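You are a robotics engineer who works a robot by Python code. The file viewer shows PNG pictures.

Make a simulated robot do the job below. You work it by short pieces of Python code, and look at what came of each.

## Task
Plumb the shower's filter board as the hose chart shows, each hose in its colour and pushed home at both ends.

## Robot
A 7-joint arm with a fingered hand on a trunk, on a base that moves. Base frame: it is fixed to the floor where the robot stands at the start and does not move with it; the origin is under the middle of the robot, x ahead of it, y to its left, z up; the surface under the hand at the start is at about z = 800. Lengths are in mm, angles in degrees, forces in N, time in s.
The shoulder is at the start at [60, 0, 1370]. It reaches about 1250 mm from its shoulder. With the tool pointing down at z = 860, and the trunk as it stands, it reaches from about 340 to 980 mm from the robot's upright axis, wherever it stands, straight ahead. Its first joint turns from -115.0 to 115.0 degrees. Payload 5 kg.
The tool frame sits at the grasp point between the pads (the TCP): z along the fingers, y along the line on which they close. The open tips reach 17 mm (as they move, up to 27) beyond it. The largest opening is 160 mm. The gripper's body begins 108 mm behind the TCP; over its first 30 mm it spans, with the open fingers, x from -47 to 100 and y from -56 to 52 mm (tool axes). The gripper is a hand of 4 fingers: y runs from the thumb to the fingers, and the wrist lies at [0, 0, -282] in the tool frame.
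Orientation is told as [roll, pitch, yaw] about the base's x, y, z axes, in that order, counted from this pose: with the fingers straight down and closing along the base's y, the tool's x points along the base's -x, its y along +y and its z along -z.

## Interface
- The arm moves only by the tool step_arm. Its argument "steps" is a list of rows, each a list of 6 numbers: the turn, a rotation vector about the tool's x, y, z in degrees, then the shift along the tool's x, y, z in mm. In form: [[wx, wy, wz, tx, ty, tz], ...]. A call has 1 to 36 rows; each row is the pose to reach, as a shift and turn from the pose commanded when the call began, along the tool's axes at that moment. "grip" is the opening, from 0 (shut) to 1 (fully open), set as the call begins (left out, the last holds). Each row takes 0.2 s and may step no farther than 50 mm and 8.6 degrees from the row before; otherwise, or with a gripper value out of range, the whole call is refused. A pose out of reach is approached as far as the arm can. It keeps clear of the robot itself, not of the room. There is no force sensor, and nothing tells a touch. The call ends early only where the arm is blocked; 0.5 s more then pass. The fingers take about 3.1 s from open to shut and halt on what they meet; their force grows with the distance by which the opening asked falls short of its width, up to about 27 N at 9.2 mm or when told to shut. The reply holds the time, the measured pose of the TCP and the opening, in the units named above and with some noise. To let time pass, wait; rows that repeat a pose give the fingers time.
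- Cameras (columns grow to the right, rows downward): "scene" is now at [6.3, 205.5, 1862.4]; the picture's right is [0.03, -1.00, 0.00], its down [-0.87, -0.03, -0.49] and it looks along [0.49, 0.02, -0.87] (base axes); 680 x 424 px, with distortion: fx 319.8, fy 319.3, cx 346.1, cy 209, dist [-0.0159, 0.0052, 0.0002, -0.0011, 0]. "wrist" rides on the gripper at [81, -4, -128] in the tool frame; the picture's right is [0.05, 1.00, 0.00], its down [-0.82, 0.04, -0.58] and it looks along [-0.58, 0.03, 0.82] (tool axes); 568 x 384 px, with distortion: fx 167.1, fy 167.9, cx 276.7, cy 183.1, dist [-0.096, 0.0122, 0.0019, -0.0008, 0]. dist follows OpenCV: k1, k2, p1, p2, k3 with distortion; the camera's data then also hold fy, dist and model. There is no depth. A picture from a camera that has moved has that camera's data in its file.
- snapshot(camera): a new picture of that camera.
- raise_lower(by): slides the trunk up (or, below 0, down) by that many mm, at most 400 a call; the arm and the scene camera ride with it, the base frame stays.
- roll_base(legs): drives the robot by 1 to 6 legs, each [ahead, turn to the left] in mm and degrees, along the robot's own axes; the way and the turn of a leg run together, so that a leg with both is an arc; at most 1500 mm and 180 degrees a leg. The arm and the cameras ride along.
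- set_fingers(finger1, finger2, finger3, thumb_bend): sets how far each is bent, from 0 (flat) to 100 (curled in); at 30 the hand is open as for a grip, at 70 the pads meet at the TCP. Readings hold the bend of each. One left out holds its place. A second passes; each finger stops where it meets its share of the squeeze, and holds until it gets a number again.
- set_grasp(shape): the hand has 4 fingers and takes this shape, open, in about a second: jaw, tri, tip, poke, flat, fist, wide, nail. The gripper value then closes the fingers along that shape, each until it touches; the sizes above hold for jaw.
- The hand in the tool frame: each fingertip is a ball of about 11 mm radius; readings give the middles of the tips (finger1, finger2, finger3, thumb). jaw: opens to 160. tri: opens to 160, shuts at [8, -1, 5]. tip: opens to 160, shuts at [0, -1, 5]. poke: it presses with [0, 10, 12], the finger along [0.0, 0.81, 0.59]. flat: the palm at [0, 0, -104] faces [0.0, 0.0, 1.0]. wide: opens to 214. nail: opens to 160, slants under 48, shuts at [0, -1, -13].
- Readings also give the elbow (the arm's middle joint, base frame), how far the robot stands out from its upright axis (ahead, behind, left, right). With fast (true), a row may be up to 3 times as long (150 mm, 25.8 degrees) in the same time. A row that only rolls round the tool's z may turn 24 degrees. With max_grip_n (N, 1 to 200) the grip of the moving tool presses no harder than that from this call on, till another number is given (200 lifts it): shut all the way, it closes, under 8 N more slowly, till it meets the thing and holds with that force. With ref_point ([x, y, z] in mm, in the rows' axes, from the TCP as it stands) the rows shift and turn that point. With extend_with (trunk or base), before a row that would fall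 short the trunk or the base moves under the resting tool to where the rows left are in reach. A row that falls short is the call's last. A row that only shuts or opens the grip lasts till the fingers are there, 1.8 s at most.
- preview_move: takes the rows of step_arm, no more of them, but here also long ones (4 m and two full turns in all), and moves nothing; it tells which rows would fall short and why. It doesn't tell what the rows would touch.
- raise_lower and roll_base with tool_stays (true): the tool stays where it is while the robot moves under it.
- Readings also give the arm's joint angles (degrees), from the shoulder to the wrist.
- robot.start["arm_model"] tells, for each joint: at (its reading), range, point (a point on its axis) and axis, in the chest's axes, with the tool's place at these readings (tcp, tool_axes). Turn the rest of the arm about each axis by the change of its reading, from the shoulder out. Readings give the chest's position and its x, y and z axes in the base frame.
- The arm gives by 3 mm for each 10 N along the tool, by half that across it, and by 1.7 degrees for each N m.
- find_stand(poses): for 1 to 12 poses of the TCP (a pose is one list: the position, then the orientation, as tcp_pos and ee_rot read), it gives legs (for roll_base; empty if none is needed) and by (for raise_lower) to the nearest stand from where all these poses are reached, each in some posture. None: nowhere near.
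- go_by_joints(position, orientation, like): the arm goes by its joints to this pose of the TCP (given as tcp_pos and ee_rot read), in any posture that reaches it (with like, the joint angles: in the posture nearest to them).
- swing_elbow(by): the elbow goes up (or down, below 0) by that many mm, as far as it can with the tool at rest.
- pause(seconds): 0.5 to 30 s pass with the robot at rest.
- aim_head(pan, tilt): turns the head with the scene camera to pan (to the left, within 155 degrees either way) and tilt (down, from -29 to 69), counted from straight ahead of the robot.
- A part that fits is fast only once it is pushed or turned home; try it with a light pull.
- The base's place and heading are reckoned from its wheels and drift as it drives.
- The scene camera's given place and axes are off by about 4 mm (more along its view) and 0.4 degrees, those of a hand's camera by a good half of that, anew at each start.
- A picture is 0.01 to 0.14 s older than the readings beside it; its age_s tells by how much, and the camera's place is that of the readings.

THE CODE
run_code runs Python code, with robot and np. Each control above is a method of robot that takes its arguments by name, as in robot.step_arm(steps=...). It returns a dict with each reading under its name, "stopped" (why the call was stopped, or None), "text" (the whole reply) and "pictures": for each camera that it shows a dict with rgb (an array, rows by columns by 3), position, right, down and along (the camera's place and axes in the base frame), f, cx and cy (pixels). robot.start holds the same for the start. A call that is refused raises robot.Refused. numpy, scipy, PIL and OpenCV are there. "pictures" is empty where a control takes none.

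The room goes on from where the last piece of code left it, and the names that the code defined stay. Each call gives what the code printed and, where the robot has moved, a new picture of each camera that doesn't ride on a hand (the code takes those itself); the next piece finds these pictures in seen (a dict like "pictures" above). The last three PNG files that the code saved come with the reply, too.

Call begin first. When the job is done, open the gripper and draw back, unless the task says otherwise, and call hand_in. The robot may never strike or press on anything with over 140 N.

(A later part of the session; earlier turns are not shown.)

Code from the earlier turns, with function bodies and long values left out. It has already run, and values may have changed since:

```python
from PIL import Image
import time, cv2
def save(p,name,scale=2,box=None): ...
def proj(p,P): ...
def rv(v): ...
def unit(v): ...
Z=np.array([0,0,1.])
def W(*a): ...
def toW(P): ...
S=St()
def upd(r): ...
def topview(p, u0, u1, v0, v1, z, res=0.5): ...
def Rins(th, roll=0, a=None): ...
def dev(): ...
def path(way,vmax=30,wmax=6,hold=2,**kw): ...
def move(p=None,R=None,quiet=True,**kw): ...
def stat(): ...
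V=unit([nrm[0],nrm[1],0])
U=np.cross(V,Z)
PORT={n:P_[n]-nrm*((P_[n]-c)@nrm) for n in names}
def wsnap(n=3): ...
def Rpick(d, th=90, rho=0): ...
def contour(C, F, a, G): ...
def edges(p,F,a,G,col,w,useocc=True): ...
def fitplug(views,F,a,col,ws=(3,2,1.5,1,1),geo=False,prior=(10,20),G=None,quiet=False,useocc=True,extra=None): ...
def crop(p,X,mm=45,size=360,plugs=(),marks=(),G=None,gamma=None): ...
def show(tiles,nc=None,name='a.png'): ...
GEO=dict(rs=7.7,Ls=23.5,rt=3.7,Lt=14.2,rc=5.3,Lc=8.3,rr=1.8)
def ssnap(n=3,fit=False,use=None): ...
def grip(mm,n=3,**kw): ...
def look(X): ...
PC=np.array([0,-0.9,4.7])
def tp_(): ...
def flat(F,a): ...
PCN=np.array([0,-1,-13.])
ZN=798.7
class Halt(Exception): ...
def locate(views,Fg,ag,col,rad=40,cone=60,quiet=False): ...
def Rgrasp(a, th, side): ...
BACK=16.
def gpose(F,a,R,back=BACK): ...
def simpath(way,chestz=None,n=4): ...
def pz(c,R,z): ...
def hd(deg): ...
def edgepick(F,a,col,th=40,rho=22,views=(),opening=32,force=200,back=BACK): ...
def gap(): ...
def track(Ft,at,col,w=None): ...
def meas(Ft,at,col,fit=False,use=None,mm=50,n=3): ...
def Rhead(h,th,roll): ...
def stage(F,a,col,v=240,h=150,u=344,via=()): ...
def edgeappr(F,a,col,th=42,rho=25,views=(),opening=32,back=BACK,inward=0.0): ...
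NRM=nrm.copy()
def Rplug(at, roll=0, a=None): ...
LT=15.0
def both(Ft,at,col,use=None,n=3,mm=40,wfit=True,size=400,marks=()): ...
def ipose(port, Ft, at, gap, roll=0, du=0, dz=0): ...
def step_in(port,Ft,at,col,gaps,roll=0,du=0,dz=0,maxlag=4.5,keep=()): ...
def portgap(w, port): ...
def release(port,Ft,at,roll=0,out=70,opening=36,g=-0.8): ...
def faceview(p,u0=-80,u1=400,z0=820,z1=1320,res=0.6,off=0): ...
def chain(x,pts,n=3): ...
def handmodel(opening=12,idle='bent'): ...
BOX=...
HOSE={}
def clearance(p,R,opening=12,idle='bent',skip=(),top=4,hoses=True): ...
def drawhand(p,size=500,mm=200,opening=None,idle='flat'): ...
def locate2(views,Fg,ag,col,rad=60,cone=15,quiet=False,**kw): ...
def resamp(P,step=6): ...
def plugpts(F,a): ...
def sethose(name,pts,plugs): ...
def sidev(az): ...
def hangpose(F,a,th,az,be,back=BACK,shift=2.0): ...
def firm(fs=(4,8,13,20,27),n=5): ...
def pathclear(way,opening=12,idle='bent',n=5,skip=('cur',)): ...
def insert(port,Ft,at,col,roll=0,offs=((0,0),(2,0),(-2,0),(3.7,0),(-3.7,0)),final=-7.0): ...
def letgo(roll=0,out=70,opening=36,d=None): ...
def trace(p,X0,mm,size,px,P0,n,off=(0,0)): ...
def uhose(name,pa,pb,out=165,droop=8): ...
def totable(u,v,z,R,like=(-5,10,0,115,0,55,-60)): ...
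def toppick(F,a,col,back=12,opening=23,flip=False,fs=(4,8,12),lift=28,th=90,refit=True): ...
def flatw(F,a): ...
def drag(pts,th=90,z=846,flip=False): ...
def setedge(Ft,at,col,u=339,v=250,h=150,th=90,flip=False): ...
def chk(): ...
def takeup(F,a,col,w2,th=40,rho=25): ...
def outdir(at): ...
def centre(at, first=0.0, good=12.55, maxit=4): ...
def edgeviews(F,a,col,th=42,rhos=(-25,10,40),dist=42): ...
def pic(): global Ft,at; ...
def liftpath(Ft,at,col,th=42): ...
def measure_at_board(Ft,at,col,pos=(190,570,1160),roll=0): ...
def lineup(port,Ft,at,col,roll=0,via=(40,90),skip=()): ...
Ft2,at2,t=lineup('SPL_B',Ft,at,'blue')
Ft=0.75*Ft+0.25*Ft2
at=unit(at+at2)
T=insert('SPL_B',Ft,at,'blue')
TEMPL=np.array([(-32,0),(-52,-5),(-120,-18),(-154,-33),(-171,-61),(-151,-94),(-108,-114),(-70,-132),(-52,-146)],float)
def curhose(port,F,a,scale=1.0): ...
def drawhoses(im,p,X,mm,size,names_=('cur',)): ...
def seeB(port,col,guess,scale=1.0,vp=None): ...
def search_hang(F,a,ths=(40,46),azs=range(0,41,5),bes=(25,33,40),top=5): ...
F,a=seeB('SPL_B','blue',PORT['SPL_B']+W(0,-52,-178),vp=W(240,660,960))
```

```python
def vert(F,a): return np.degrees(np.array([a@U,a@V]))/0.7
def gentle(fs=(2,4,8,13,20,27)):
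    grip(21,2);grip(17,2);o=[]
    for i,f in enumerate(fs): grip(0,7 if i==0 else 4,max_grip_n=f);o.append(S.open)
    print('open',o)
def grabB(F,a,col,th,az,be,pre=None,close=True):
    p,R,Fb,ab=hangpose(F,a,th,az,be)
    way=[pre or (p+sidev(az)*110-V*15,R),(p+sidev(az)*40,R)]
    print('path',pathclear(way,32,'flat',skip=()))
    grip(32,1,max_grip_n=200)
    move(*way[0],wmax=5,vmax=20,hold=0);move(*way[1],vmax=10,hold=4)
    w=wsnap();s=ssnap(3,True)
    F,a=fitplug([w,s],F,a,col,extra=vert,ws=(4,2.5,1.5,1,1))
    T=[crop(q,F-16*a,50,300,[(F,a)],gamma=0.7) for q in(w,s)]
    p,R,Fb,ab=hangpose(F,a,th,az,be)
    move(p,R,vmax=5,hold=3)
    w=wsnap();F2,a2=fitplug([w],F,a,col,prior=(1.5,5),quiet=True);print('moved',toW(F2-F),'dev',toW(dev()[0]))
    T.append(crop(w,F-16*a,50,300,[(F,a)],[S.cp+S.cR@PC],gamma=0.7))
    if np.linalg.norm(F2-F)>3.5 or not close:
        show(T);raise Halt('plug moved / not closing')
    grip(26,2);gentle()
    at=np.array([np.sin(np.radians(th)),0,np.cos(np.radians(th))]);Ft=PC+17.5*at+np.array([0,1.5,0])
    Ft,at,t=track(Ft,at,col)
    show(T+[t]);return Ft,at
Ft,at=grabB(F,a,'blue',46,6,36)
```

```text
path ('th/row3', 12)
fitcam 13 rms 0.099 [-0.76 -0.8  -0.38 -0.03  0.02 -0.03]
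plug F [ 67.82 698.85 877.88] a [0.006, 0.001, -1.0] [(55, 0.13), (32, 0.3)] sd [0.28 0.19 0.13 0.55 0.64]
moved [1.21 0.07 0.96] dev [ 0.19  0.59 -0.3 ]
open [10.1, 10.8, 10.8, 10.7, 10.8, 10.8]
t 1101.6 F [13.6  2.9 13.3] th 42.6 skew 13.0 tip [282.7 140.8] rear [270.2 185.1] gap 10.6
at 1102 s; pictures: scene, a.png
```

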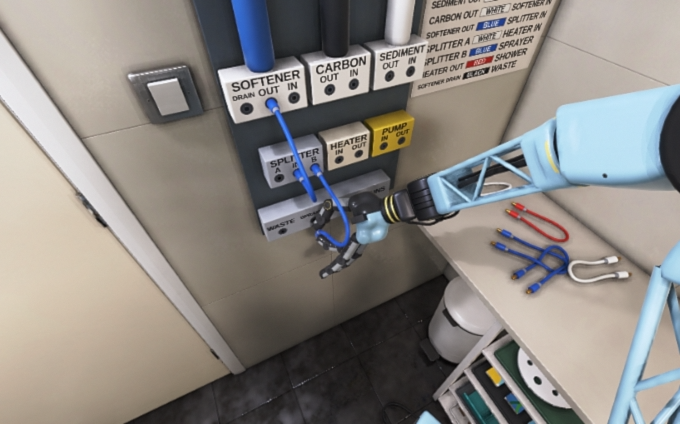

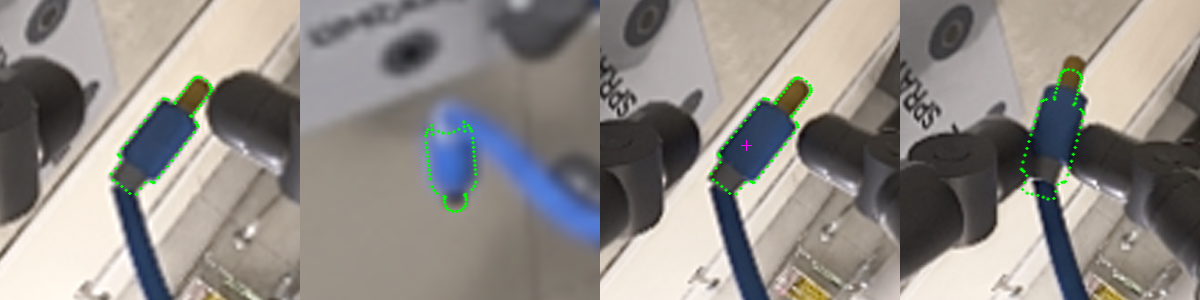

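```python
def hangpose(F,a,th,az,be,back=12.5,shift=3.0):
    sd=sidev(az);tdir=np.cross(Z,sd)
    ab=unit(np.cos(np.radians(be))*a+np.sin(np.radians(be))*tdir)
    R=Rgrasp(ab,th,sd);c=F-back*a+shift*tdir;Fb=c+back*ab
    return gpose(Fb,ab,R,back),R,Fb,ab
grip(34,8,max_grip_n=200)
move(S.cp+sidev(6)*45,None,vmax=6)
upd(robot.pause(seconds=2))
F=W(68,699,878);a=-Z
print(clearance(*hangpose(F,a,46,6,33)[:2],32,'flat'))
def grabB(F,a,col,th,az,be,pre=None,close=True,far=True):
    p,R,Fb,ab=hangpose(F,a,th,az,be)
    way=([pre or (p+sidev(az)*110-V*15,R)] if far else [])+[(p+sidev(az)*40,R)]
    print('path',pathclear(way,32,'flat',skip=()))
    grip(32,1,max_grip_n=200)
    if far: move(*way[0],wmax=5,vmax=20,hold=0)
    move(*way[-1],vmax=10,hold=4)
    w=wsnap();s=ssnap(3,True)
    F,a=fitplug([w,s],F,a,col,extra=vert,ws=(4,2.5,1.5,1,1))
    T=[crop(q,F-16*a,50,300,[(F,a)],gamma=0.7) for q in(w,s)]
    p,R,Fb,ab=hangpose(F,a,th,az,be)
    move(p,R,vmax=5,hold=3)
    w=wsnap();F2,a2=fitplug([w],F,a,col,prior=(1.5,5),quiet=True);print('moved',toW(F2-F),'dev',toW(dev()[0]))
    T.append(crop(w,F-16*a,50,300,[(F,a)],[S.cp+S.cR@PC],gamma=0.7))
    if np.linalg.norm(F2-F)>3.5 or not close:
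        show(T);raise Halt('plug moved / not closing')
    grip(26,2);gentle()
    at=np.array([np.sin(np.radians(th)),0,np.cos(np.radians(th))]);w=wsnap()
    best=None
    for b in (15,18,21):
        Fi,ai=fitplug([w],S.cp+S.cR@(PC+b*at+np.array([0,1.5,0])),S.cR@at,col,ws=(3,2,1.5,1),prior=(3,8),quiet=True)
        e,n,wt,I=edges(w,Fi,ai,GEO,col,1.0);r=np.abs(((proj(w,contour(w['position'],Fi,ai,GEO)[0])-e)*n).sum(1));sc=(wt*(r<0.6)).sum()
        if best is None or sc>best[0]: best=(sc,Fi,ai)
    Ft,at,t=track(S.cR.T@(best[1]-S.cp),S.cR.T@best[2],col,w)
    print('back',round((Ft-PC)@at,1))
    show(T+[t]);return Ft,at
Ft,at=grabB(F,a,'blue',46,6,33,far=False)
```

```text
[('th/row3', 6), ('th/cur', 6), ('f3/cur', 14), ('f2/cur', 26)]
path ('th/row3', 10)
fitcam 13 rms 0.096 [-0.72 -0.78 -0.35 -0.03  0.02 -0.03]
plug F [ 66.61 701.58 875.66] a [0.009, 0.002, -1.0] [(66, 0.12), (32, 0.22)] sd [0.23 0.15 0.13 0.56 0.74]
moved [ 2.02 -0.03  0.14] dev [-0.28 -0.73  0.68]
open [16.0, 14.8, 14.5, 14.2, 13.8, 13.5]
t 1122.5 F [12.6  0.6 12.1] th 48.3 skew 3.7 tip [278. 141.] rear [273. 188.] gap 12.4
back 14.5
at 1123 s; pictures: scene, a.png
```

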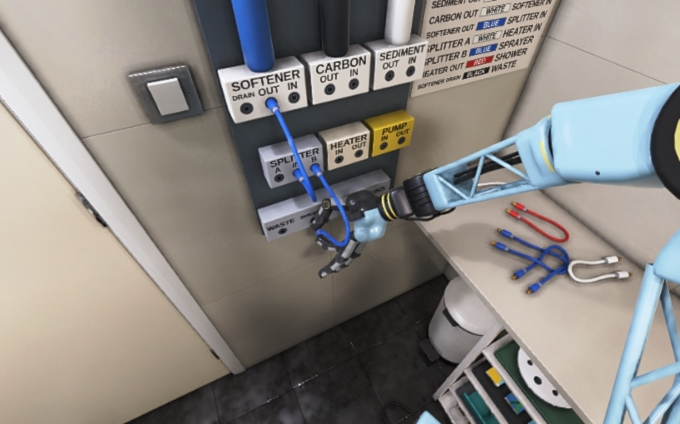

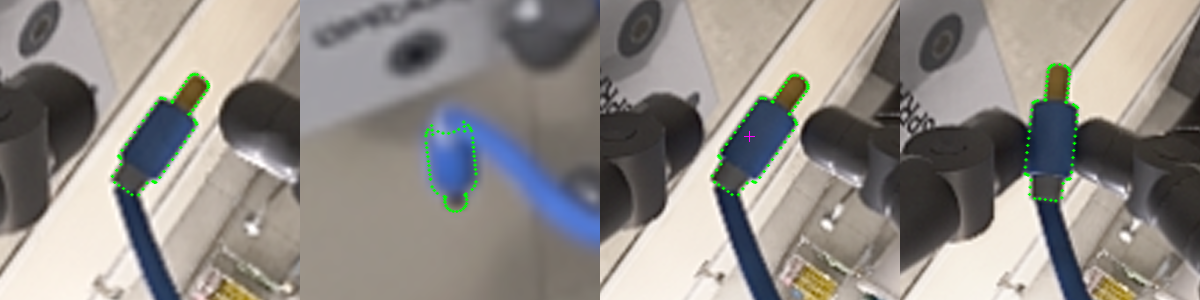

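```python
def setout(Ft,at,out):
    o=outdir(at);return Ft+o*(out-(Ft-PC)@o)
def turnB(port,Ft,at,col,roll=0,gap0=45,out=None,mid=()):
    if out is not None: Ft=setout(Ft,at,out)
    p,R=ipose(port,Ft,at,gap0,roll)
    print('path',pathclear(list(mid)+[(p,R)]),'home',clearance(*ipose(port,Ft,at,-1,roll),skip=('cur',),top=3))
    path(list(mid)+[(p,R)],vmax=8,wmax=4);chk()
    Ft1,at1,T=both(Ft,at,col,size=300)
    if out is not None: Ft1=setout(Ft1,at1,(out+(Ft1-PC)@outdir(at1))/2)
    p,R=ipose(port,Ft1,at1,LT+10,roll);move(p,R,vmax=6,hold=3)
    Ft2,at2,t=both(Ft1,at1,col,size=300,marks=[PORT[port]])
    show(T+t+[crop(S.s,S.cp+W(0,0,50),200,300)])
    return (Ft1+Ft2)/2,unit(at1+at2)
Ft,at=turnB('SPRAYER',Ft,at,'blue',out=-1.0)
```

```text
path ('th/row3', 20) home [('f2/row3', 0), ('th/row3', 1), ('cam/row3', 22)]
t 1126.6 ports 14 2 xw [ 0.91  0.15 -0.01 -0.   -0.13  0.04] F [13.3  0.4 11.6] th 51.2 skew 3.8 back 14.7 out -3.0 open 13.3
t 1128.5 ports 14 2 xw [ 0.52 -0.28  0.17  0.07  0.    0.02] F [13.   0.4 12.7] th 49.1 skew 3.5 back 15.1 out -2.4 open 13.3
at 1129 s; pictures: scene, a.png
```

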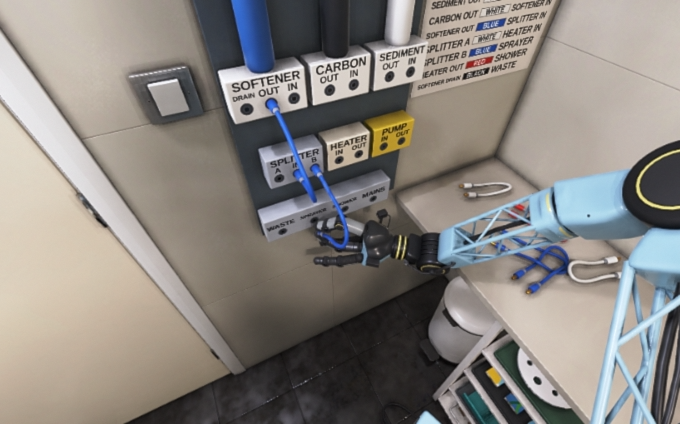

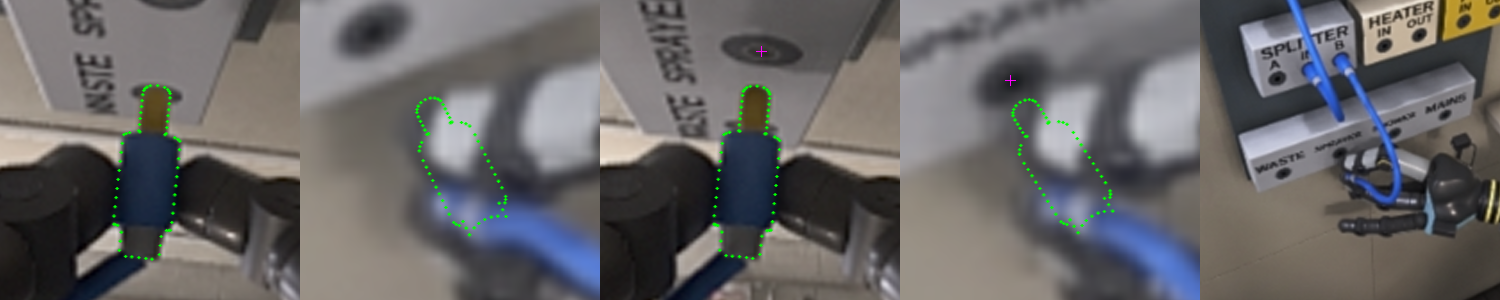

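```python
T=insert('SPRAYER',Ft,at,'blue',offs=((0,0),(2,0),(-2,0),(3.7,0),(-3.7,0)));show(T)
```

```text
try (0, 0) [-0.1  0.1  1.1]
lag [2.  3.1 3.4 3.4 3.1 4.5 5.9] rot [ 0.04 -0.    0.53] open 13.1
pull lag -2.3
at 1141 s; pictures: scene, a.png
```

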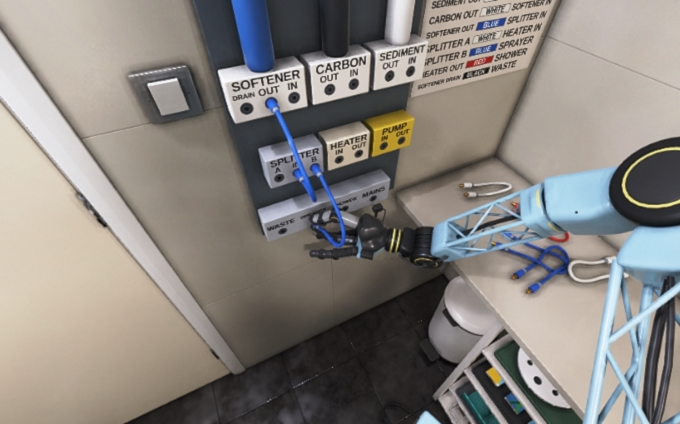

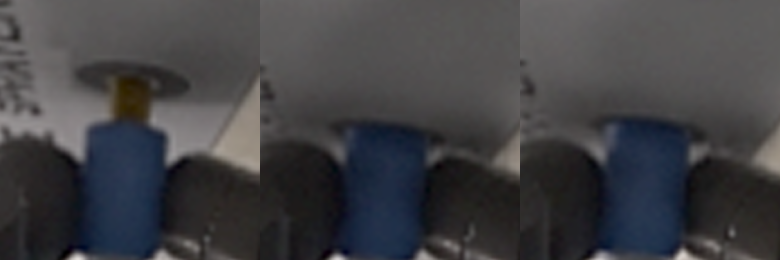

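```python
letgo()
move(W(190,660,970),Rins(45,0),vmax=12);grip(100,6)
w=wsnap();s=ssnap(3,True)
HOSE.pop('cur');uhose('blue2','SPL_B','SPRAYER',158);uhose('blue1','SOF_OUT','SPL_IN',158)
X=W(70,670,1000)
T=[drawhoses(crop(w,X,190,420,gamma=0.7),w,X,190,420,('blue1','blue2')),crop(s,W(60,700,1040),220,420)]
show(T,name='b.png')
move(W(300,560,1080),Rins(45,45),vmax=25)
totable(480,450,1000,Rpick(-U),like=(-15,15,5,110,0,55,-45))
grip(150,1);WV=[]
for u,v,z,h in [(640,640,900,180),(660,330,900,180),(520,-120,900,180)]:
    move(W(u,v,z),Rpick(hd(h),98),hold=4);WV.append(wsnap())
ims=[topview(WV[0],530,790,620,810,812,0.5),topview(WV[1],530,790,240,430,812,0.5),topview(WV[2],330,590,-230,-40,812,0.5)]
Image.fromarray(np.hstack(ims)).save('a.png')
```

```text
fitcam 14 rms 0.093 [-1.05 -0.74 -0.3  -0.02  0.04 -0.03]
at 1169 s; pictures: scene, b.png, a.png
```

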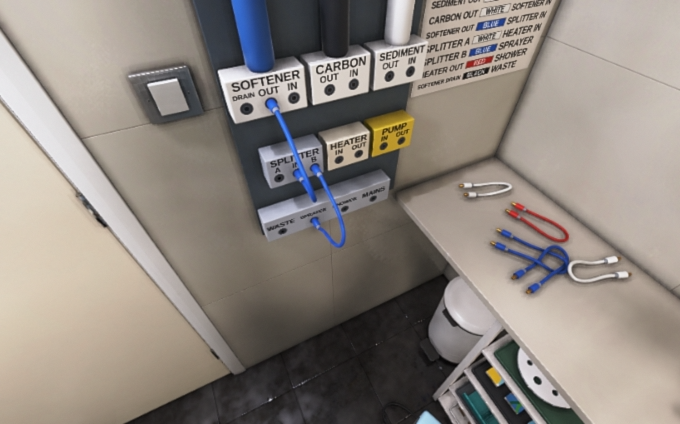

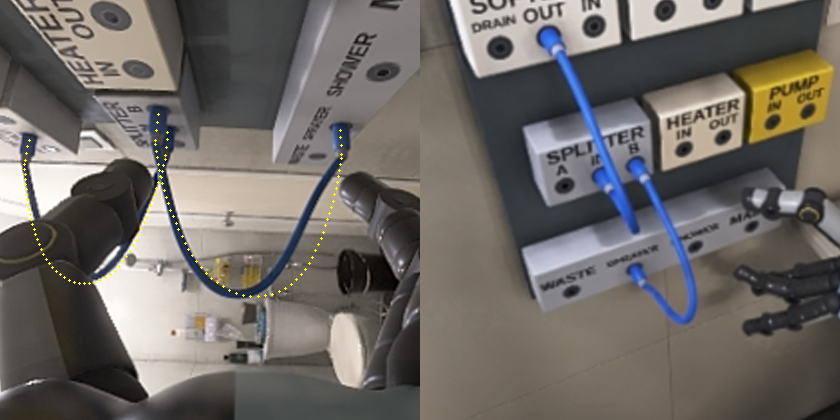

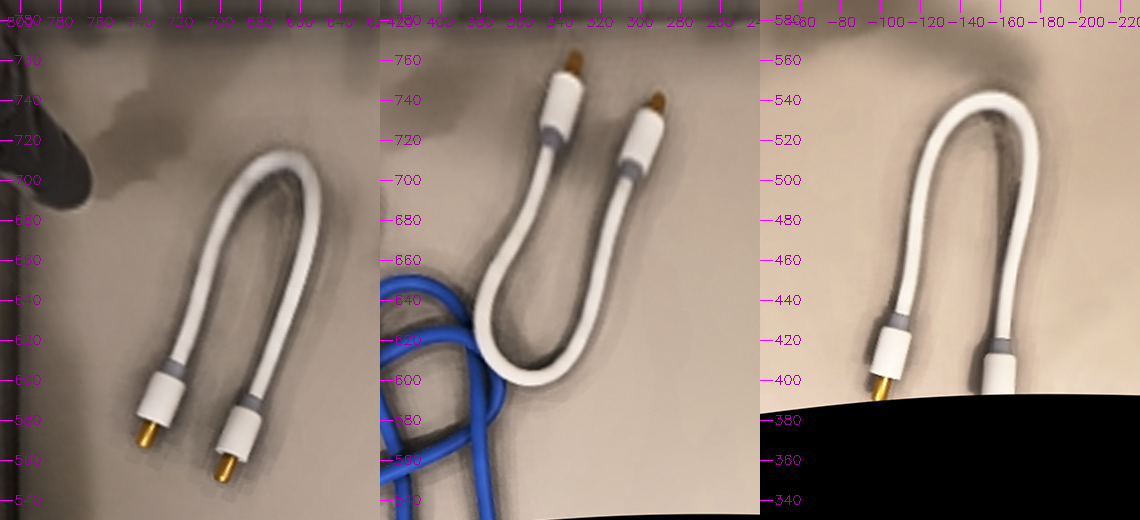

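```python
move(W(430,-135,880),Rpick(-U),hold=3);w=wsnap()
move(W(440,-100,870),rv(U*20)@Rpick(-U),hold=3);w_b=wsnap()
F1,a1,G1=fitplug([w,w_b],W(393,-160,807),-U,'white',geo=True,ws=(5,3,2,1.5,1,1));print({k:round(v,1) for k,v in G1.items()})
F2,a2=fitplug([w,w_b],W(402,-103,807),hd(168),'white',ws=(5,3,2,1.5,1,1))
show([crop(p,(F1+F2)/2,60,400,[(F1,a1),(F2,a2)]) for p in (w,w_b)])
```

```text
plug F [ 385.33 -157.03  827.82] a [-0.974, 0.102, 0.202] [(68, 0.1), (68, 0.09)] sd [0.2  0.18 1.32 0.33 1.29]
{'rs': np.float64(7.2), 'Ls': np.float64(21.1), 'rt': np.float64(3.4), 'Lt': np.float64(13.4), 'rc': np.float64(3.5), 'Lc': np.float64(8.8), 'rr': np.float64(2.3)}
plug F [ 401.52 -102.41  810.85] a [-0.966, 0.236, 0.108] [(64, 0.11), (67, 0.2)] sd [0.27 0.1  0.76 0.71 1.2 ]
at 1173 s; pictures: scene, a.png
```

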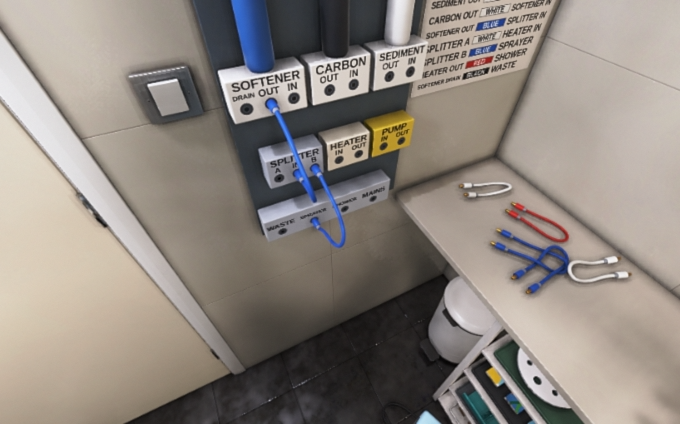

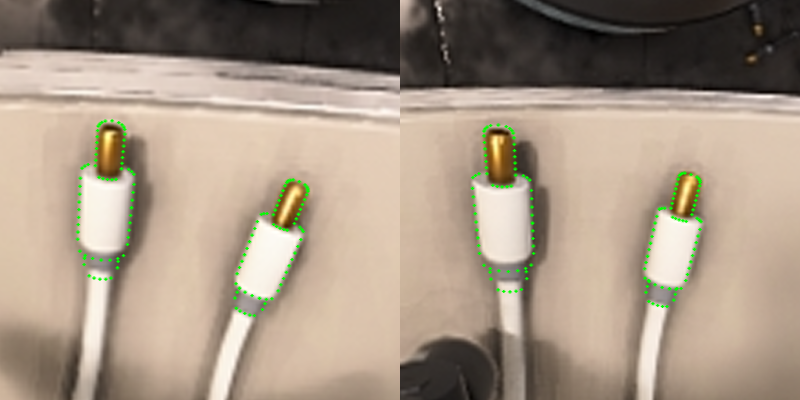

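```python
grip(70,1)
vs=[]
for rho in (-28,28):
    R=rv(U*rho)@Rpick(-U,85)
    move(W(405,-157,822)-R@np.array([0,0,55.]),R,wmax=6,hold=3);vs.append(wsnap())
F1,a1=locate(vs+[w],F1,a1,'white',cone=25)
F1g,a1g,G1=fitplug(vs+[w],F1,a1,'white',geo=True,ws=(1.5,1,1));print({k:round(float(v),1) for k,v in G1.items()})
F2,a2=fitplug(vs+[w,w_b],F2,a2,'white',ws=(4,3,2,1.5,1,1))
show([crop(p,(F1+F2)/2+U*25,80,400,[(F1,a1),(F2,a2)]) for p in vs]);stat()
```

```text
plug F [ 387.93 -157.99  811.43] a [-0.979, 0.104, 0.174] [(66, 0.35), (67, 0.16), (66, 0.58)] sd [0.1  0.07 0.13 0.33 0.53]
plug F [ 388.06 -158.13  811.64] a [-0.981, 0.105, 0.164] [(68, 0.45), (67, 0.1), (68, 0.52)] sd [0.13 0.08 0.13 0.35 0.56]
{'rs': 7.6, 'Ls': 22.9, 'rt': 3.6, 'Lt': 14.6, 'rc': 3.7, 'Lc': 9.3, 'rr': 2.5}
plug F [ 401.51 -101.75  808.69] a [-0.965, 0.263, 0.016] [(44, 0.16), (68, 0.11), (66, 0.32), (69, 0.14)] sd [0.07 0.05 0.13 0.36 0.56]
t 1182.0 cmdW [ 409.79 -182.72  870.38] dev [-0.17  0.21 -0.18] [-0.09 -0.02 -0.09] q [  27.   22.  -42.  125.   31.   68. -159.] elbW [ 264.  -27. 1442.] chest 989.6 open 69.9
at 1182 s; pictures: scene, a.png
```

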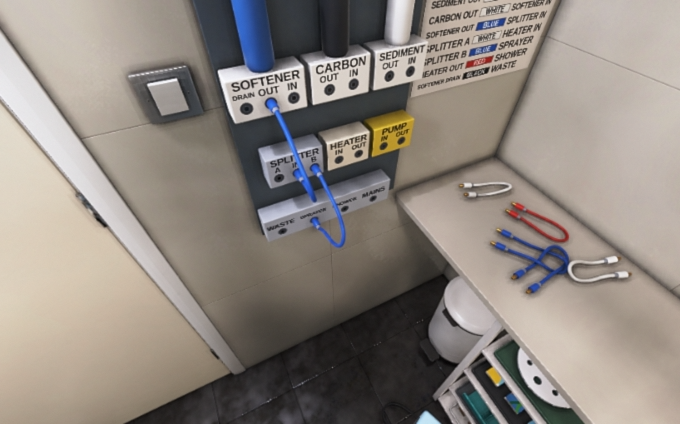

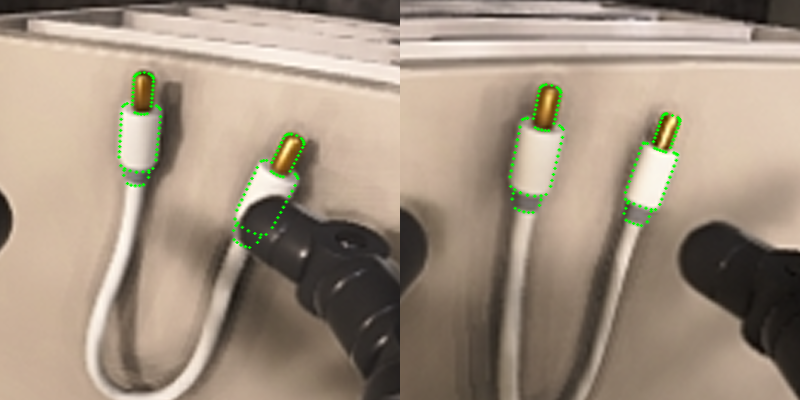

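```python
def toppick(F,a,col,back=12,opening=23,flip=False,fs=(2,4,8,12),lift=28,th=90,refit=True):
    if S.r['shape']!='tip': upd(robot.set_grasp(shape='tip'))
    sg=-1 if flip else 1
    def pose(F,a,z):
        c=F-back*a;a=unit([a[0],a[1],0]);R=Rpick(a*sg,th)
        return np.r_[c[:2],z]-R@PC,R
    if refit:
        grip(70,1,max_grip_n=200);move(*pose(F,a,850),wmax=7);grip(70,2)
        w=wsnap(2);F,a=fitplug([w],F,a,col,extra=flat if col!='white' else flatw,ws=(5,3,2,1,1))
    grip(opening,1,max_grip_n=200);move(*pose(F,a,845));grip(opening,4)
    move(*pose(F,a,823),vmax=12,hold=1);move(*pose(F,a,813.3),vmax=4)
    d=dev()[0];print('dev',toW(d))
    if d[2]>3.5:
        move(S.cp+Z*30,None);raise Halt('landed on something')
    grip(17,2);grip(0,6,max_grip_n=fs[0]);firm(fs[1:],3)
    Ft,at=S.cR.T@(F-S.cp-Z*0.6),S.cR.T@a
    move(S.cp+Z*lift,None,vmax=6)
    o=track(Ft,at,col)
    if S.open<6: raise Halt('missed')
    return o
def setedge(Ft,at,col,u=339,v=250,h=150,th=90,flip=False):
    R=Rpick(hd(h)*(-1 if flip else 1),th)
    move(W(u,v,836),R,vmax=8,wmax=3);move(W(u,v,823),None,vmax=4)
    Ft,at,t=track(Ft,at,col)
    F=S.cp+S.cR@Ft;a=S.cR@at
    grip(60,5,max_grip_n=200)
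    move(S.cp+Z*45,None,vmax=10)
    if flip: path([(W(u+50,v-10,900),None),(W(u+50,v-10,900),Rpick(hd(h-90)))],wmax=8)
    F[2]=803;a=unit(hd(h)-0.1*Z)
    vs=edgeviews(F,a,col);S.vs=vs
    try: F,a=locate(vs,F,a,col,cone=100)
    finally:
        look(W(360,v,807));s=ssnap()
        show([crop(p,F-8*a,45,300,[(F,a)],gamma=0.8) for p in vs]+[crop(s,W(420,v,807),170,300)])
    return F,a
move(W(410,-150,880),Rpick(hd(174)))
Ft,at,t=toppick(F1,a1,'white',refit=False)
drag([(425,-140,150),(435,-20,135),(420,120,135),(380,225,148)])
F,a=setedge(Ft,at,'white')
```

```text
dev [-1.27 -0.05 -0.3 ]
open [12.3, 11.6, 12.0]
t 1197.8 F [11.7 -0.2  5.9] th 104.0 skew 0.7 tip [276.6 146.7] rear [273.8 181.5] gap 12.4
t 1213.9 F [12.3 -0.3  5.4] th 103.8 skew 1.3 tip [276.7 146.2] rear [273.4 181.3] gap 12.6
plug F [328.64 258.94 807.54] a [-0.815, 0.573, 0.091] [(69, 0.29), (64, 0.31), (66, 0.24)] sd [0.07 0.08 0.19 0.41 0.69]
at 1227 s; pictures: scene, a.png
```

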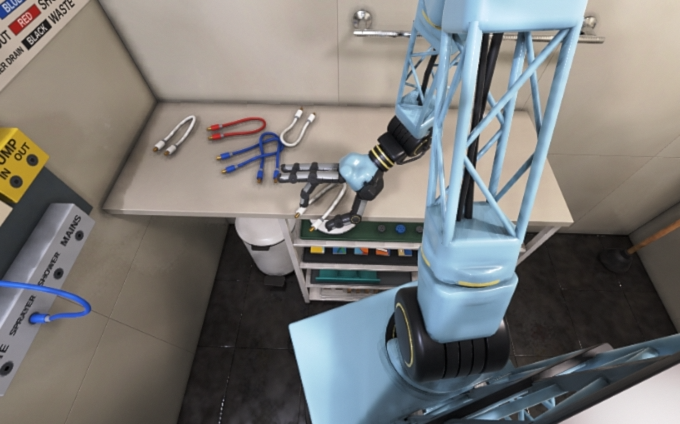

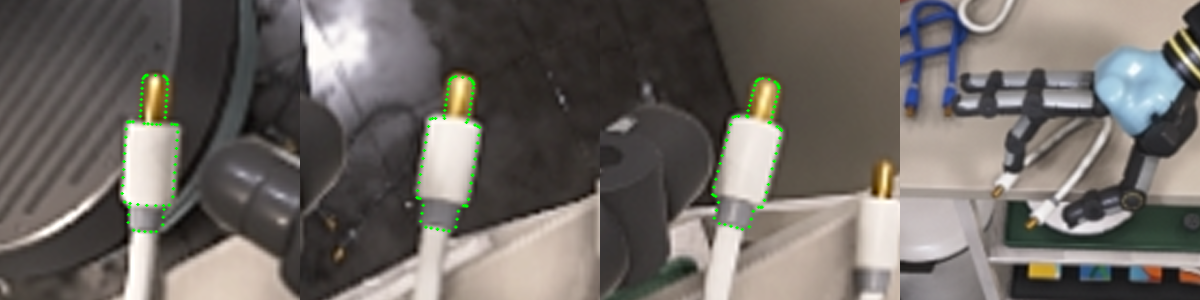

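```python
def takeup(F,a,col,th=41,rho=23,back=16.5):
    d=unit([a[0],a[1],0]);side=np.cos(np.radians(rho))*Z+np.sin(np.radians(rho))*np.cross(Z,d)
    R=Rgrasp(a,th,side);tg=gpose(F,a,R,back)
    c=clearance(tg,R,30,'both',top=3);print(c)
    if c[0][1]<-3: raise Halt('too close')
    grip(30,1,max_grip_n=200);move(tg+side*30,R);grip(30,3);move(tg,R,vmax=5,hold=3);print('dev',toW(dev()[0]),toW(dev()[1]))
    Ft,at=S.cR.T@(F-S.cp),S.cR.T@a
    t0=crop(wsnap(2),S.cp+S.cR@PC,45,300,[(F,a)],[S.cp+S.cR@PC],gamma=0.7)
    gentle()
    Ft,at,t,s=meas(Ft+np.array([0,1.5,0]),at,col,n=2)
    show([t0]+t,name='b.png')
    if S.open<10.8: raise Halt('off centre?')
    return Ft,at
Ft,at=takeup(F,a,'white')
Ft,at,T=liftpath(Ft,at,'white')
look(S.cp+W(0,-30,-60));Ft,at,t,s=meas(Ft,at,'white')
show(T+t[1:]+[crop(s,S.cp+W(0,-60,-60),150,300)])
```

```text
[('f2/counter', 8), ('f3/counter', 9), ('th/counter', 13)]
dev [1.36 0.88 0.4 ] [ 0.01 -0.17  0.21]
open [10.7, 12.1, 12.2, 12.0, 11.8, 11.2]
t 1241.8 F [10.3  0.5 14.9] th 35.7 skew -1.2 back 14.3 out -2.4 tip [276.4 143.6] rear [276. 187.] gap 11.7
t 1245.4 F [12.   0.5 11.8] th 39.7 skew -1.4 tip [276.5 142.6] rear [276.1 188.3] gap 11.7
11.1
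t 1253.1 F [12.4  0.1 13.6] th 47.6 skew -3.3 tip [275.7 140.6] rear [276.6 187.4] gap 10.9
10.6
t 1257.0 F [14.   0.4 11.8] th 49.6 skew -5.1 tip [275.6 139.5] rear [278.  187.2] gap 10.2
10.5
t 1259.0 F [14.2  0.6 11.8] th 62.0 skew 1.0 back 15.9 out -0.4 tip [277.6 138.6] rear [274.5 186.8] gap -4.1
at 1259 s; pictures: scene, b.png, a.png
```

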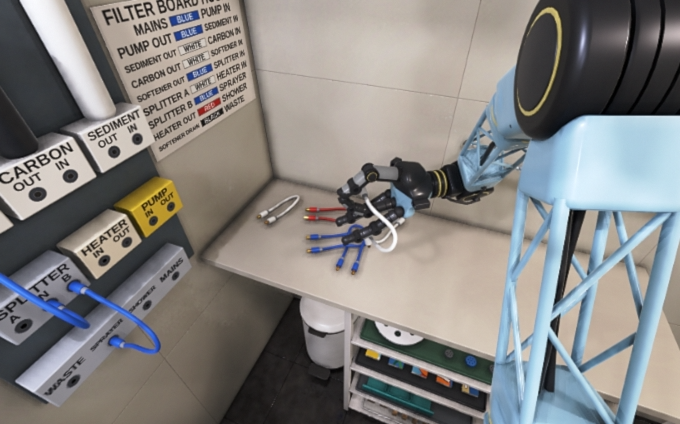

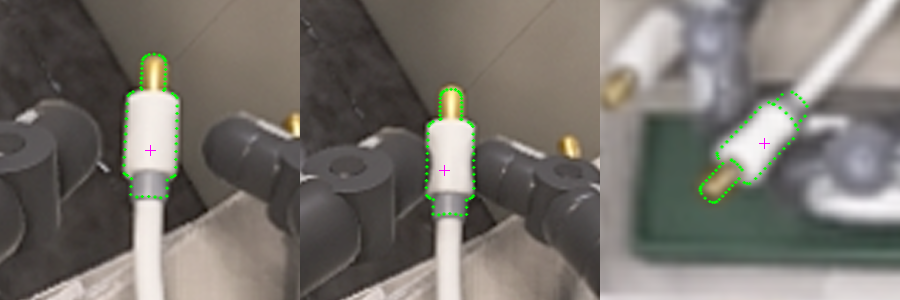

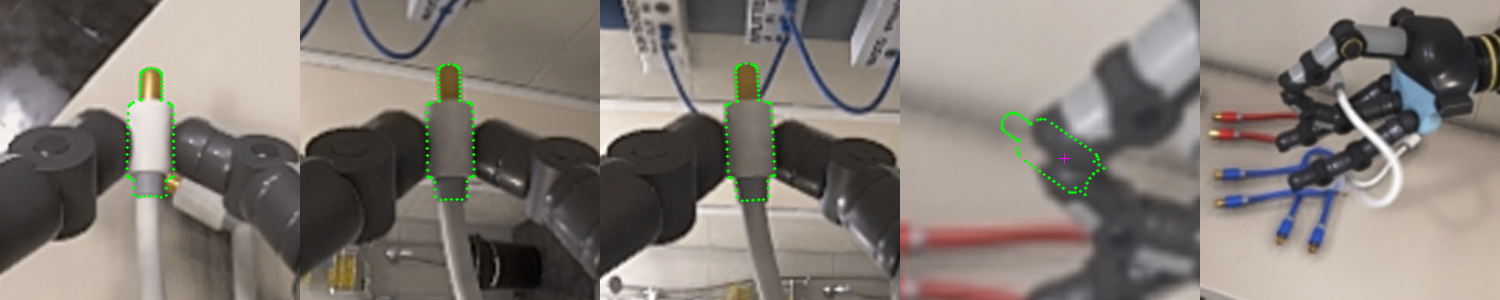

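```python
import inspect
print(toW(S.cp), S.q, S.open)
```

```text
[ 420.  380. 1110.] [ -3.   20.9 -12.2 120.7  75.2 106.7  35.9] 5.6
at 1259 s; pictures: none, as the robot has not moved
```

```python
print(BOX); print(GEO,PC,BACK,LT, PCN, ZN)
look(W(470,380,900))
s=ssnap();w=wsnap()
save(s,'a.png',2);save(w,'b.png',2)
Image.fromarray(topview(s,330,800,-100,800,806,1.0)).save('c.png')
print(tp_())
```

```text
{'row1': ((-52, 755, 1198), (343, 830, 1273)), 'row2': ((-14, 755, 1028), (343, 830, 1103)), 'row3': ((-50, 755.5, 858), (299, 830, 933)), 'board': ((-62, 803, 835), (350, 900, 1500)), 'wall': ((-2000, 812, -100), (2000, 900, 2500)), 'cans': ((-8, 760, 1273), (315, 830, 1470)), 'counter': ((368, -390, 770), (800, 830, 800)), 'backwall': ((792, -2000, 0), (900, 900, 2500)), 'switch': ((-200, 795, 1190), (-85, 830, 1300)), 'shelf': ((595, -1400, 1505), (800, 830, 2300)), 'bar': ((715, -430, 1052), (800, 190, 1090)), 'rack': ((378, -230, 0), (800, 365, 770)), 'floor': ((-2000, -2000, -100), (2000, 2000, 0))}
{'rs': 7.7, 'Ls': 23.5, 'rt': 3.7, 'Lt': 14.2, 'rc': 5.3, 'Lc': 8.3, 'rr': 1.8} [ 0.  -0.9  4.7] 16.0 15.0 [  0.  -1. -13.] 798.7
[30.1, 93.4, 4.4] [0.1, 8.2, 6.9] [-30.3, 93.7, 3.4] [-0.3, -7.7, 4.1] open 0.0 bend [27.0, 71.0, 28.0, 70.0]
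at 1264 s; pictures: scene, a.png, b.png, c.png
```

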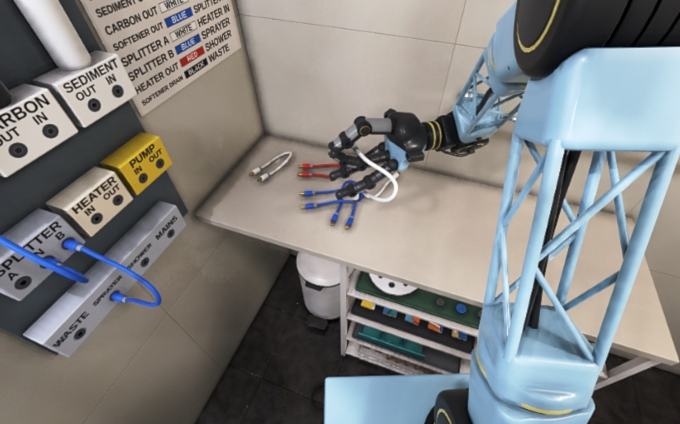

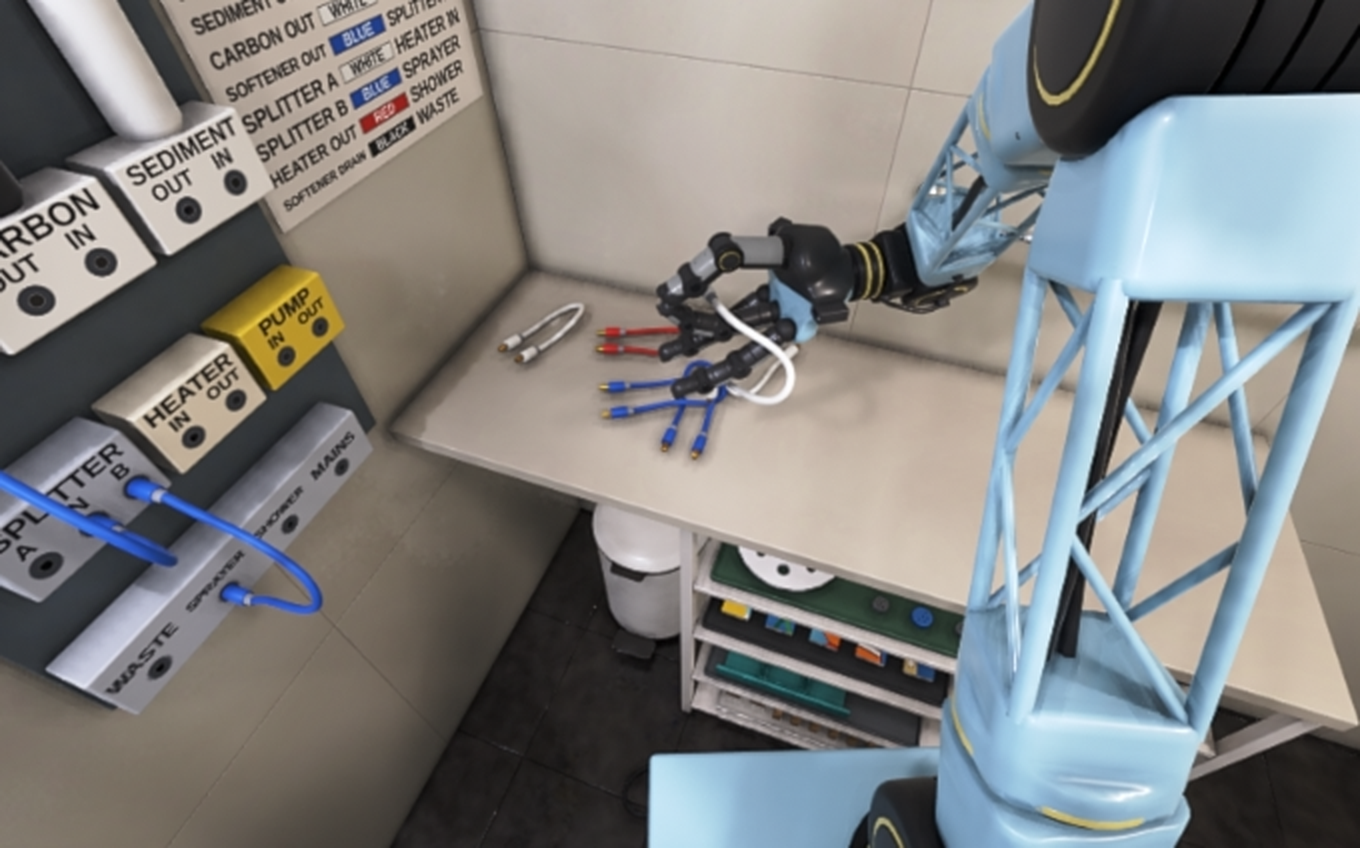

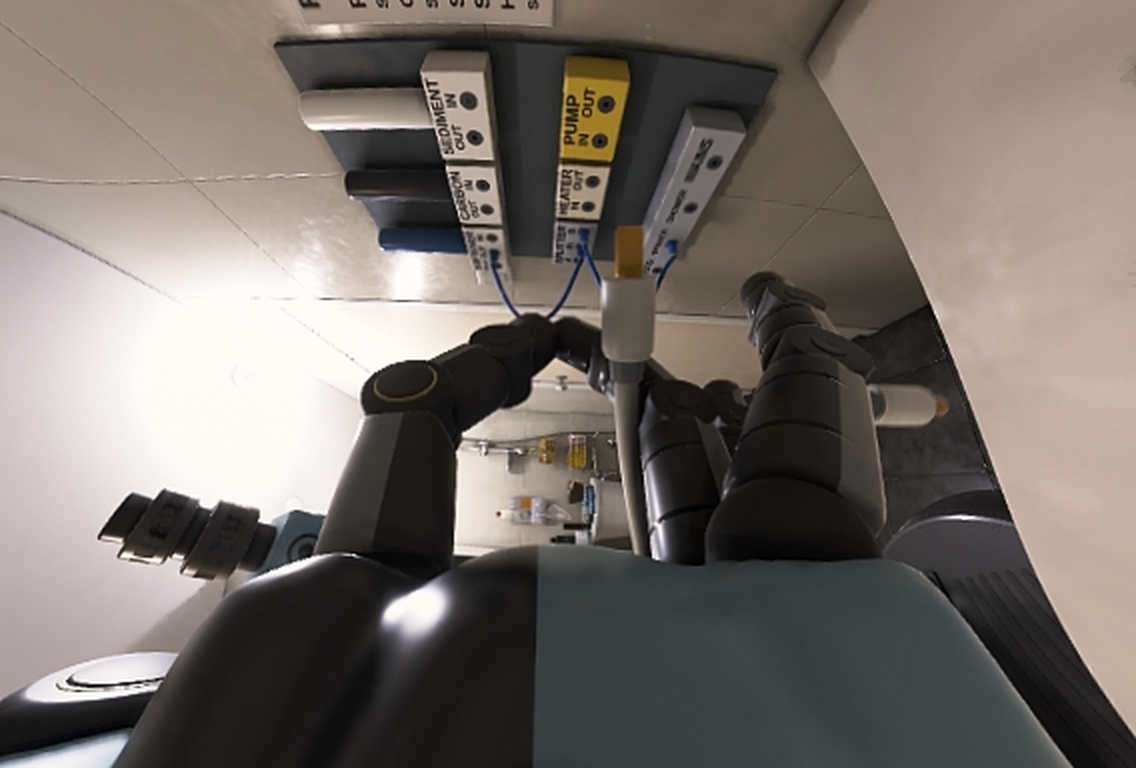

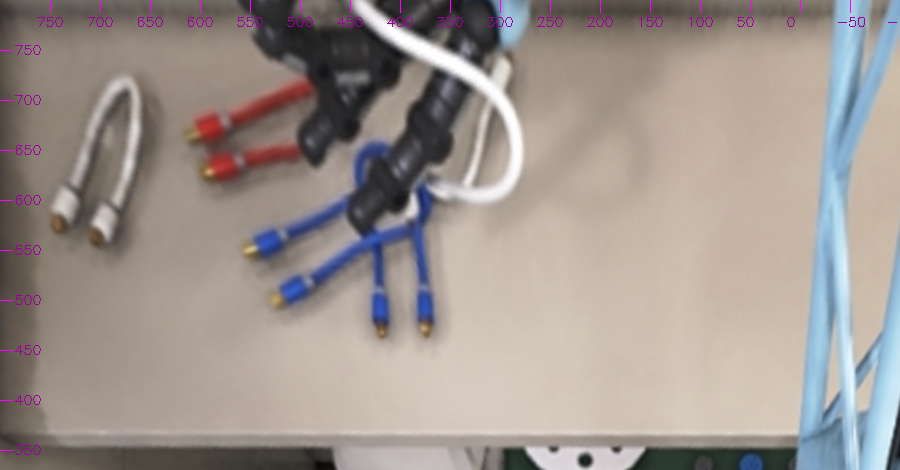

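```python
way=[(W(485,340,1050),Rhead(75,42,0)),(W(525,270,960),Rhead(70,42,10))]
print(pathclear(way));simpath(way+[(W(530,260,905),Rhead(75,42,55))])
path(way,vmax=10,wmax=2)
stat()
look(W(500,250,880))
s=ssnap();w=wsnap()
show([crop(s,S.cp,220,600),cv2.resize(w['rgb'],(888,600))[:,144:744]])
```

```text
('wrist/bar', 36)
[ 485.  340. 1050.] [  3.  28. -13. 119.  75. 106.  30.] 0.0 elb [ 321.   94. 1409.] wr [ 613.   89. 1050.]
[525. 270. 960.] [ 11.  35. -13. 118.  70. 101.  16.] 0.0 elb [ 373.   66. 1375.] wr [628.  10. 993.]
[530. 260. 905.] [  8.  25. -14. 124.  66.  73. -15.] 0.0 elb [ 300.   66. 1426.] wr [ 580.   30. 1060.]
t 1271.0 cmdW [525. 270. 960.] dev [ 1.06 -1.18  1.1 ] [0.04 0.25 0.34] q [ 10.  35. -15. 117.  70. 102.  16.] elbW [ 376.   72. 1369.] chest 990.4 open 0.0
at 1273 s; pictures: scene, a.png
```

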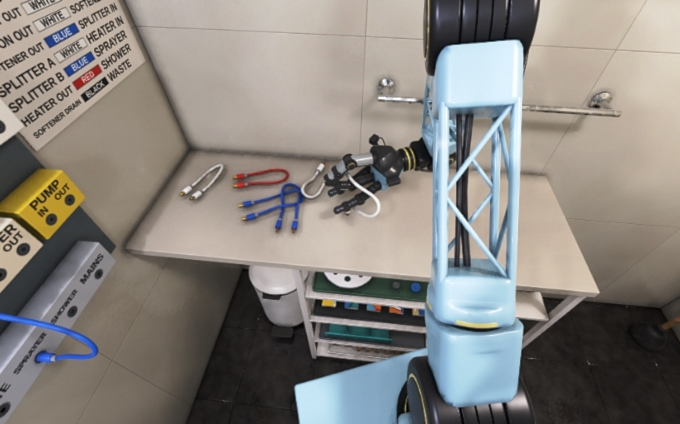

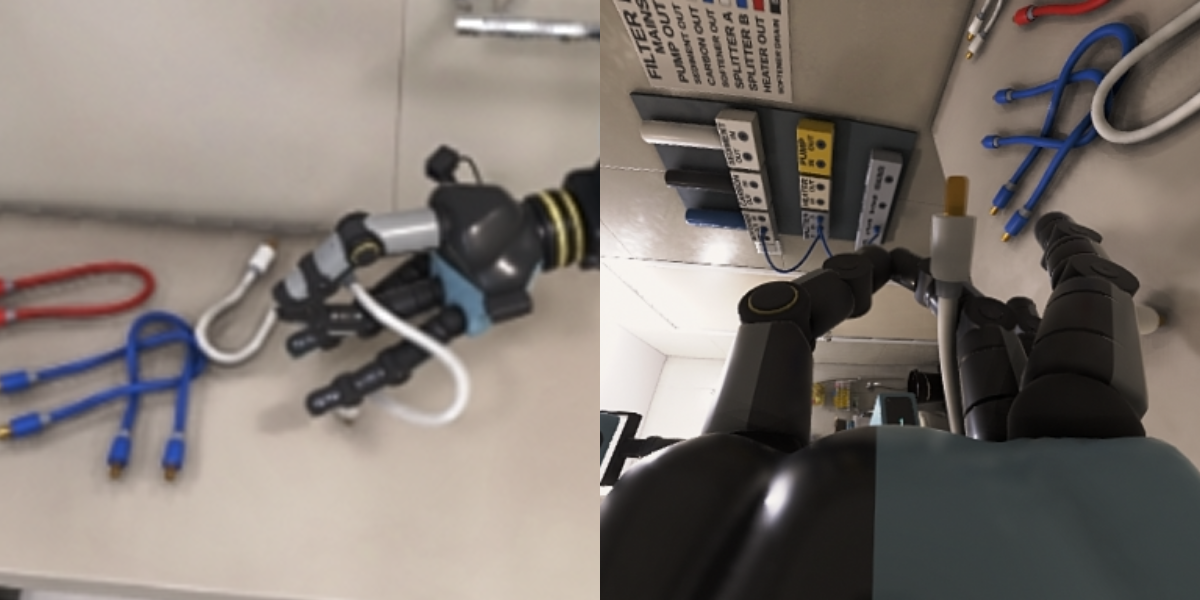

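```python
way=[(W(515,255,900),Rhead(80,42,45)),(W(495,245,850),Rhead(105,42,90))]
print(pathclear(way));simpath(way)
path(way,vmax=8,wmax=3)
stat()
s=ssnap();w=wsnap()
show([crop(s,S.cp,220,600),cv2.resize(w['rgb'],(888,600))[:,144:744]])
```

```text
('f3/counter', 1)
[515. 255. 900.] [  8.  30. -15. 120.  61.  82. -11.] 0.0 elb [ 336.   74. 1403.] wr [ 610.   26. 1033.]
[495. 245. 850.] [  6.  25. -14. 129.  62.  63. -62.] 0.0 elb [ 298.   75. 1426.] wr [ 549.   43. 1039.]
t 1282.3 cmdW [495. 245. 850.] dev [ 0.06 -1.26  0.1 ] [0.04 0.22 0.08] q [  6.  25. -14. 128.  62.  64. -61.] elbW [ 298.   74. 1422.] chest 989.9 open 0.0
at 1283 s; pictures: scene, a.png
```

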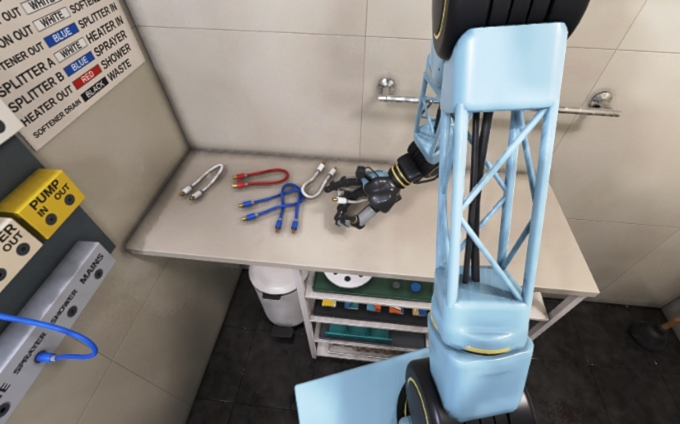

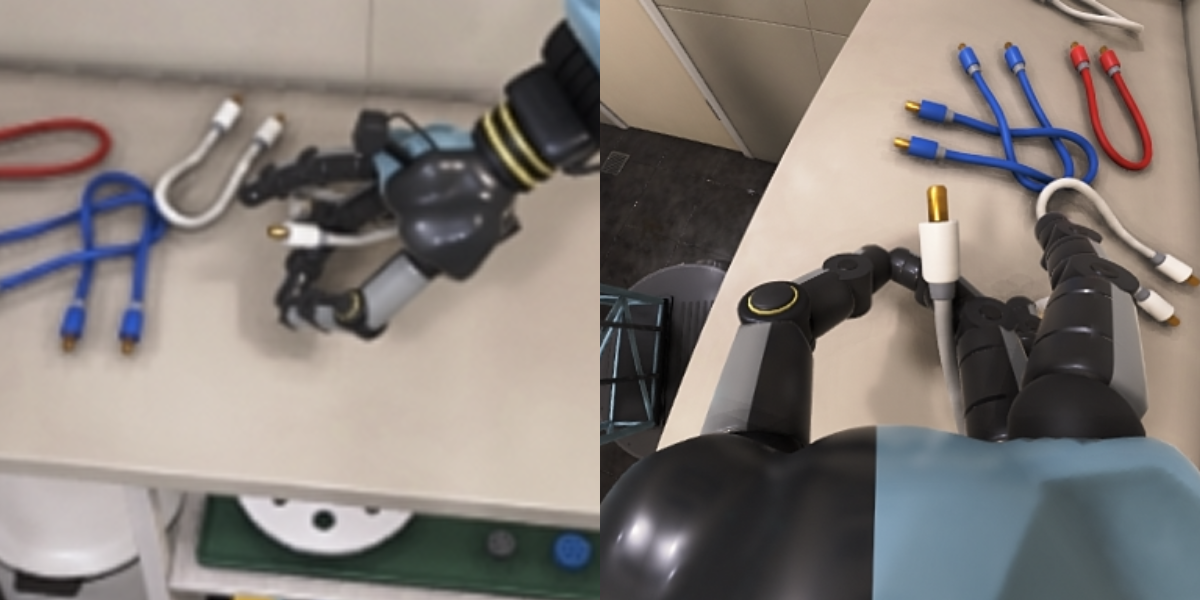

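```python
grip(110,10,max_grip_n=200)
s=ssnap(2);w=wsnap(2);T=[crop(s,S.cp,220,450),cv2.resize(w['rgb'],(666,450))[:,108:558]]
move(W(495,240,845),Rhead(105,80,90),vmax=8,wmax=4)
s=ssnap(2);w=wsnap(2);T+=[crop(s,S.cp,220,450),cv2.resize(w['rgb'],(666,450))[:,108:558]]
stat();show(T,2)
```

```text
t 1290.8 cmdW [495. 240. 845.] dev [ 1.82 -1.16 -0.6 ] [-0.17 -0.15 -0.16] q [-20.  16. -22. 128.  25.  40. -15.] elbW [ 198.  122. 1459.] chest 989.9 open 109.1
at 1291 s; pictures: scene, a.png
```

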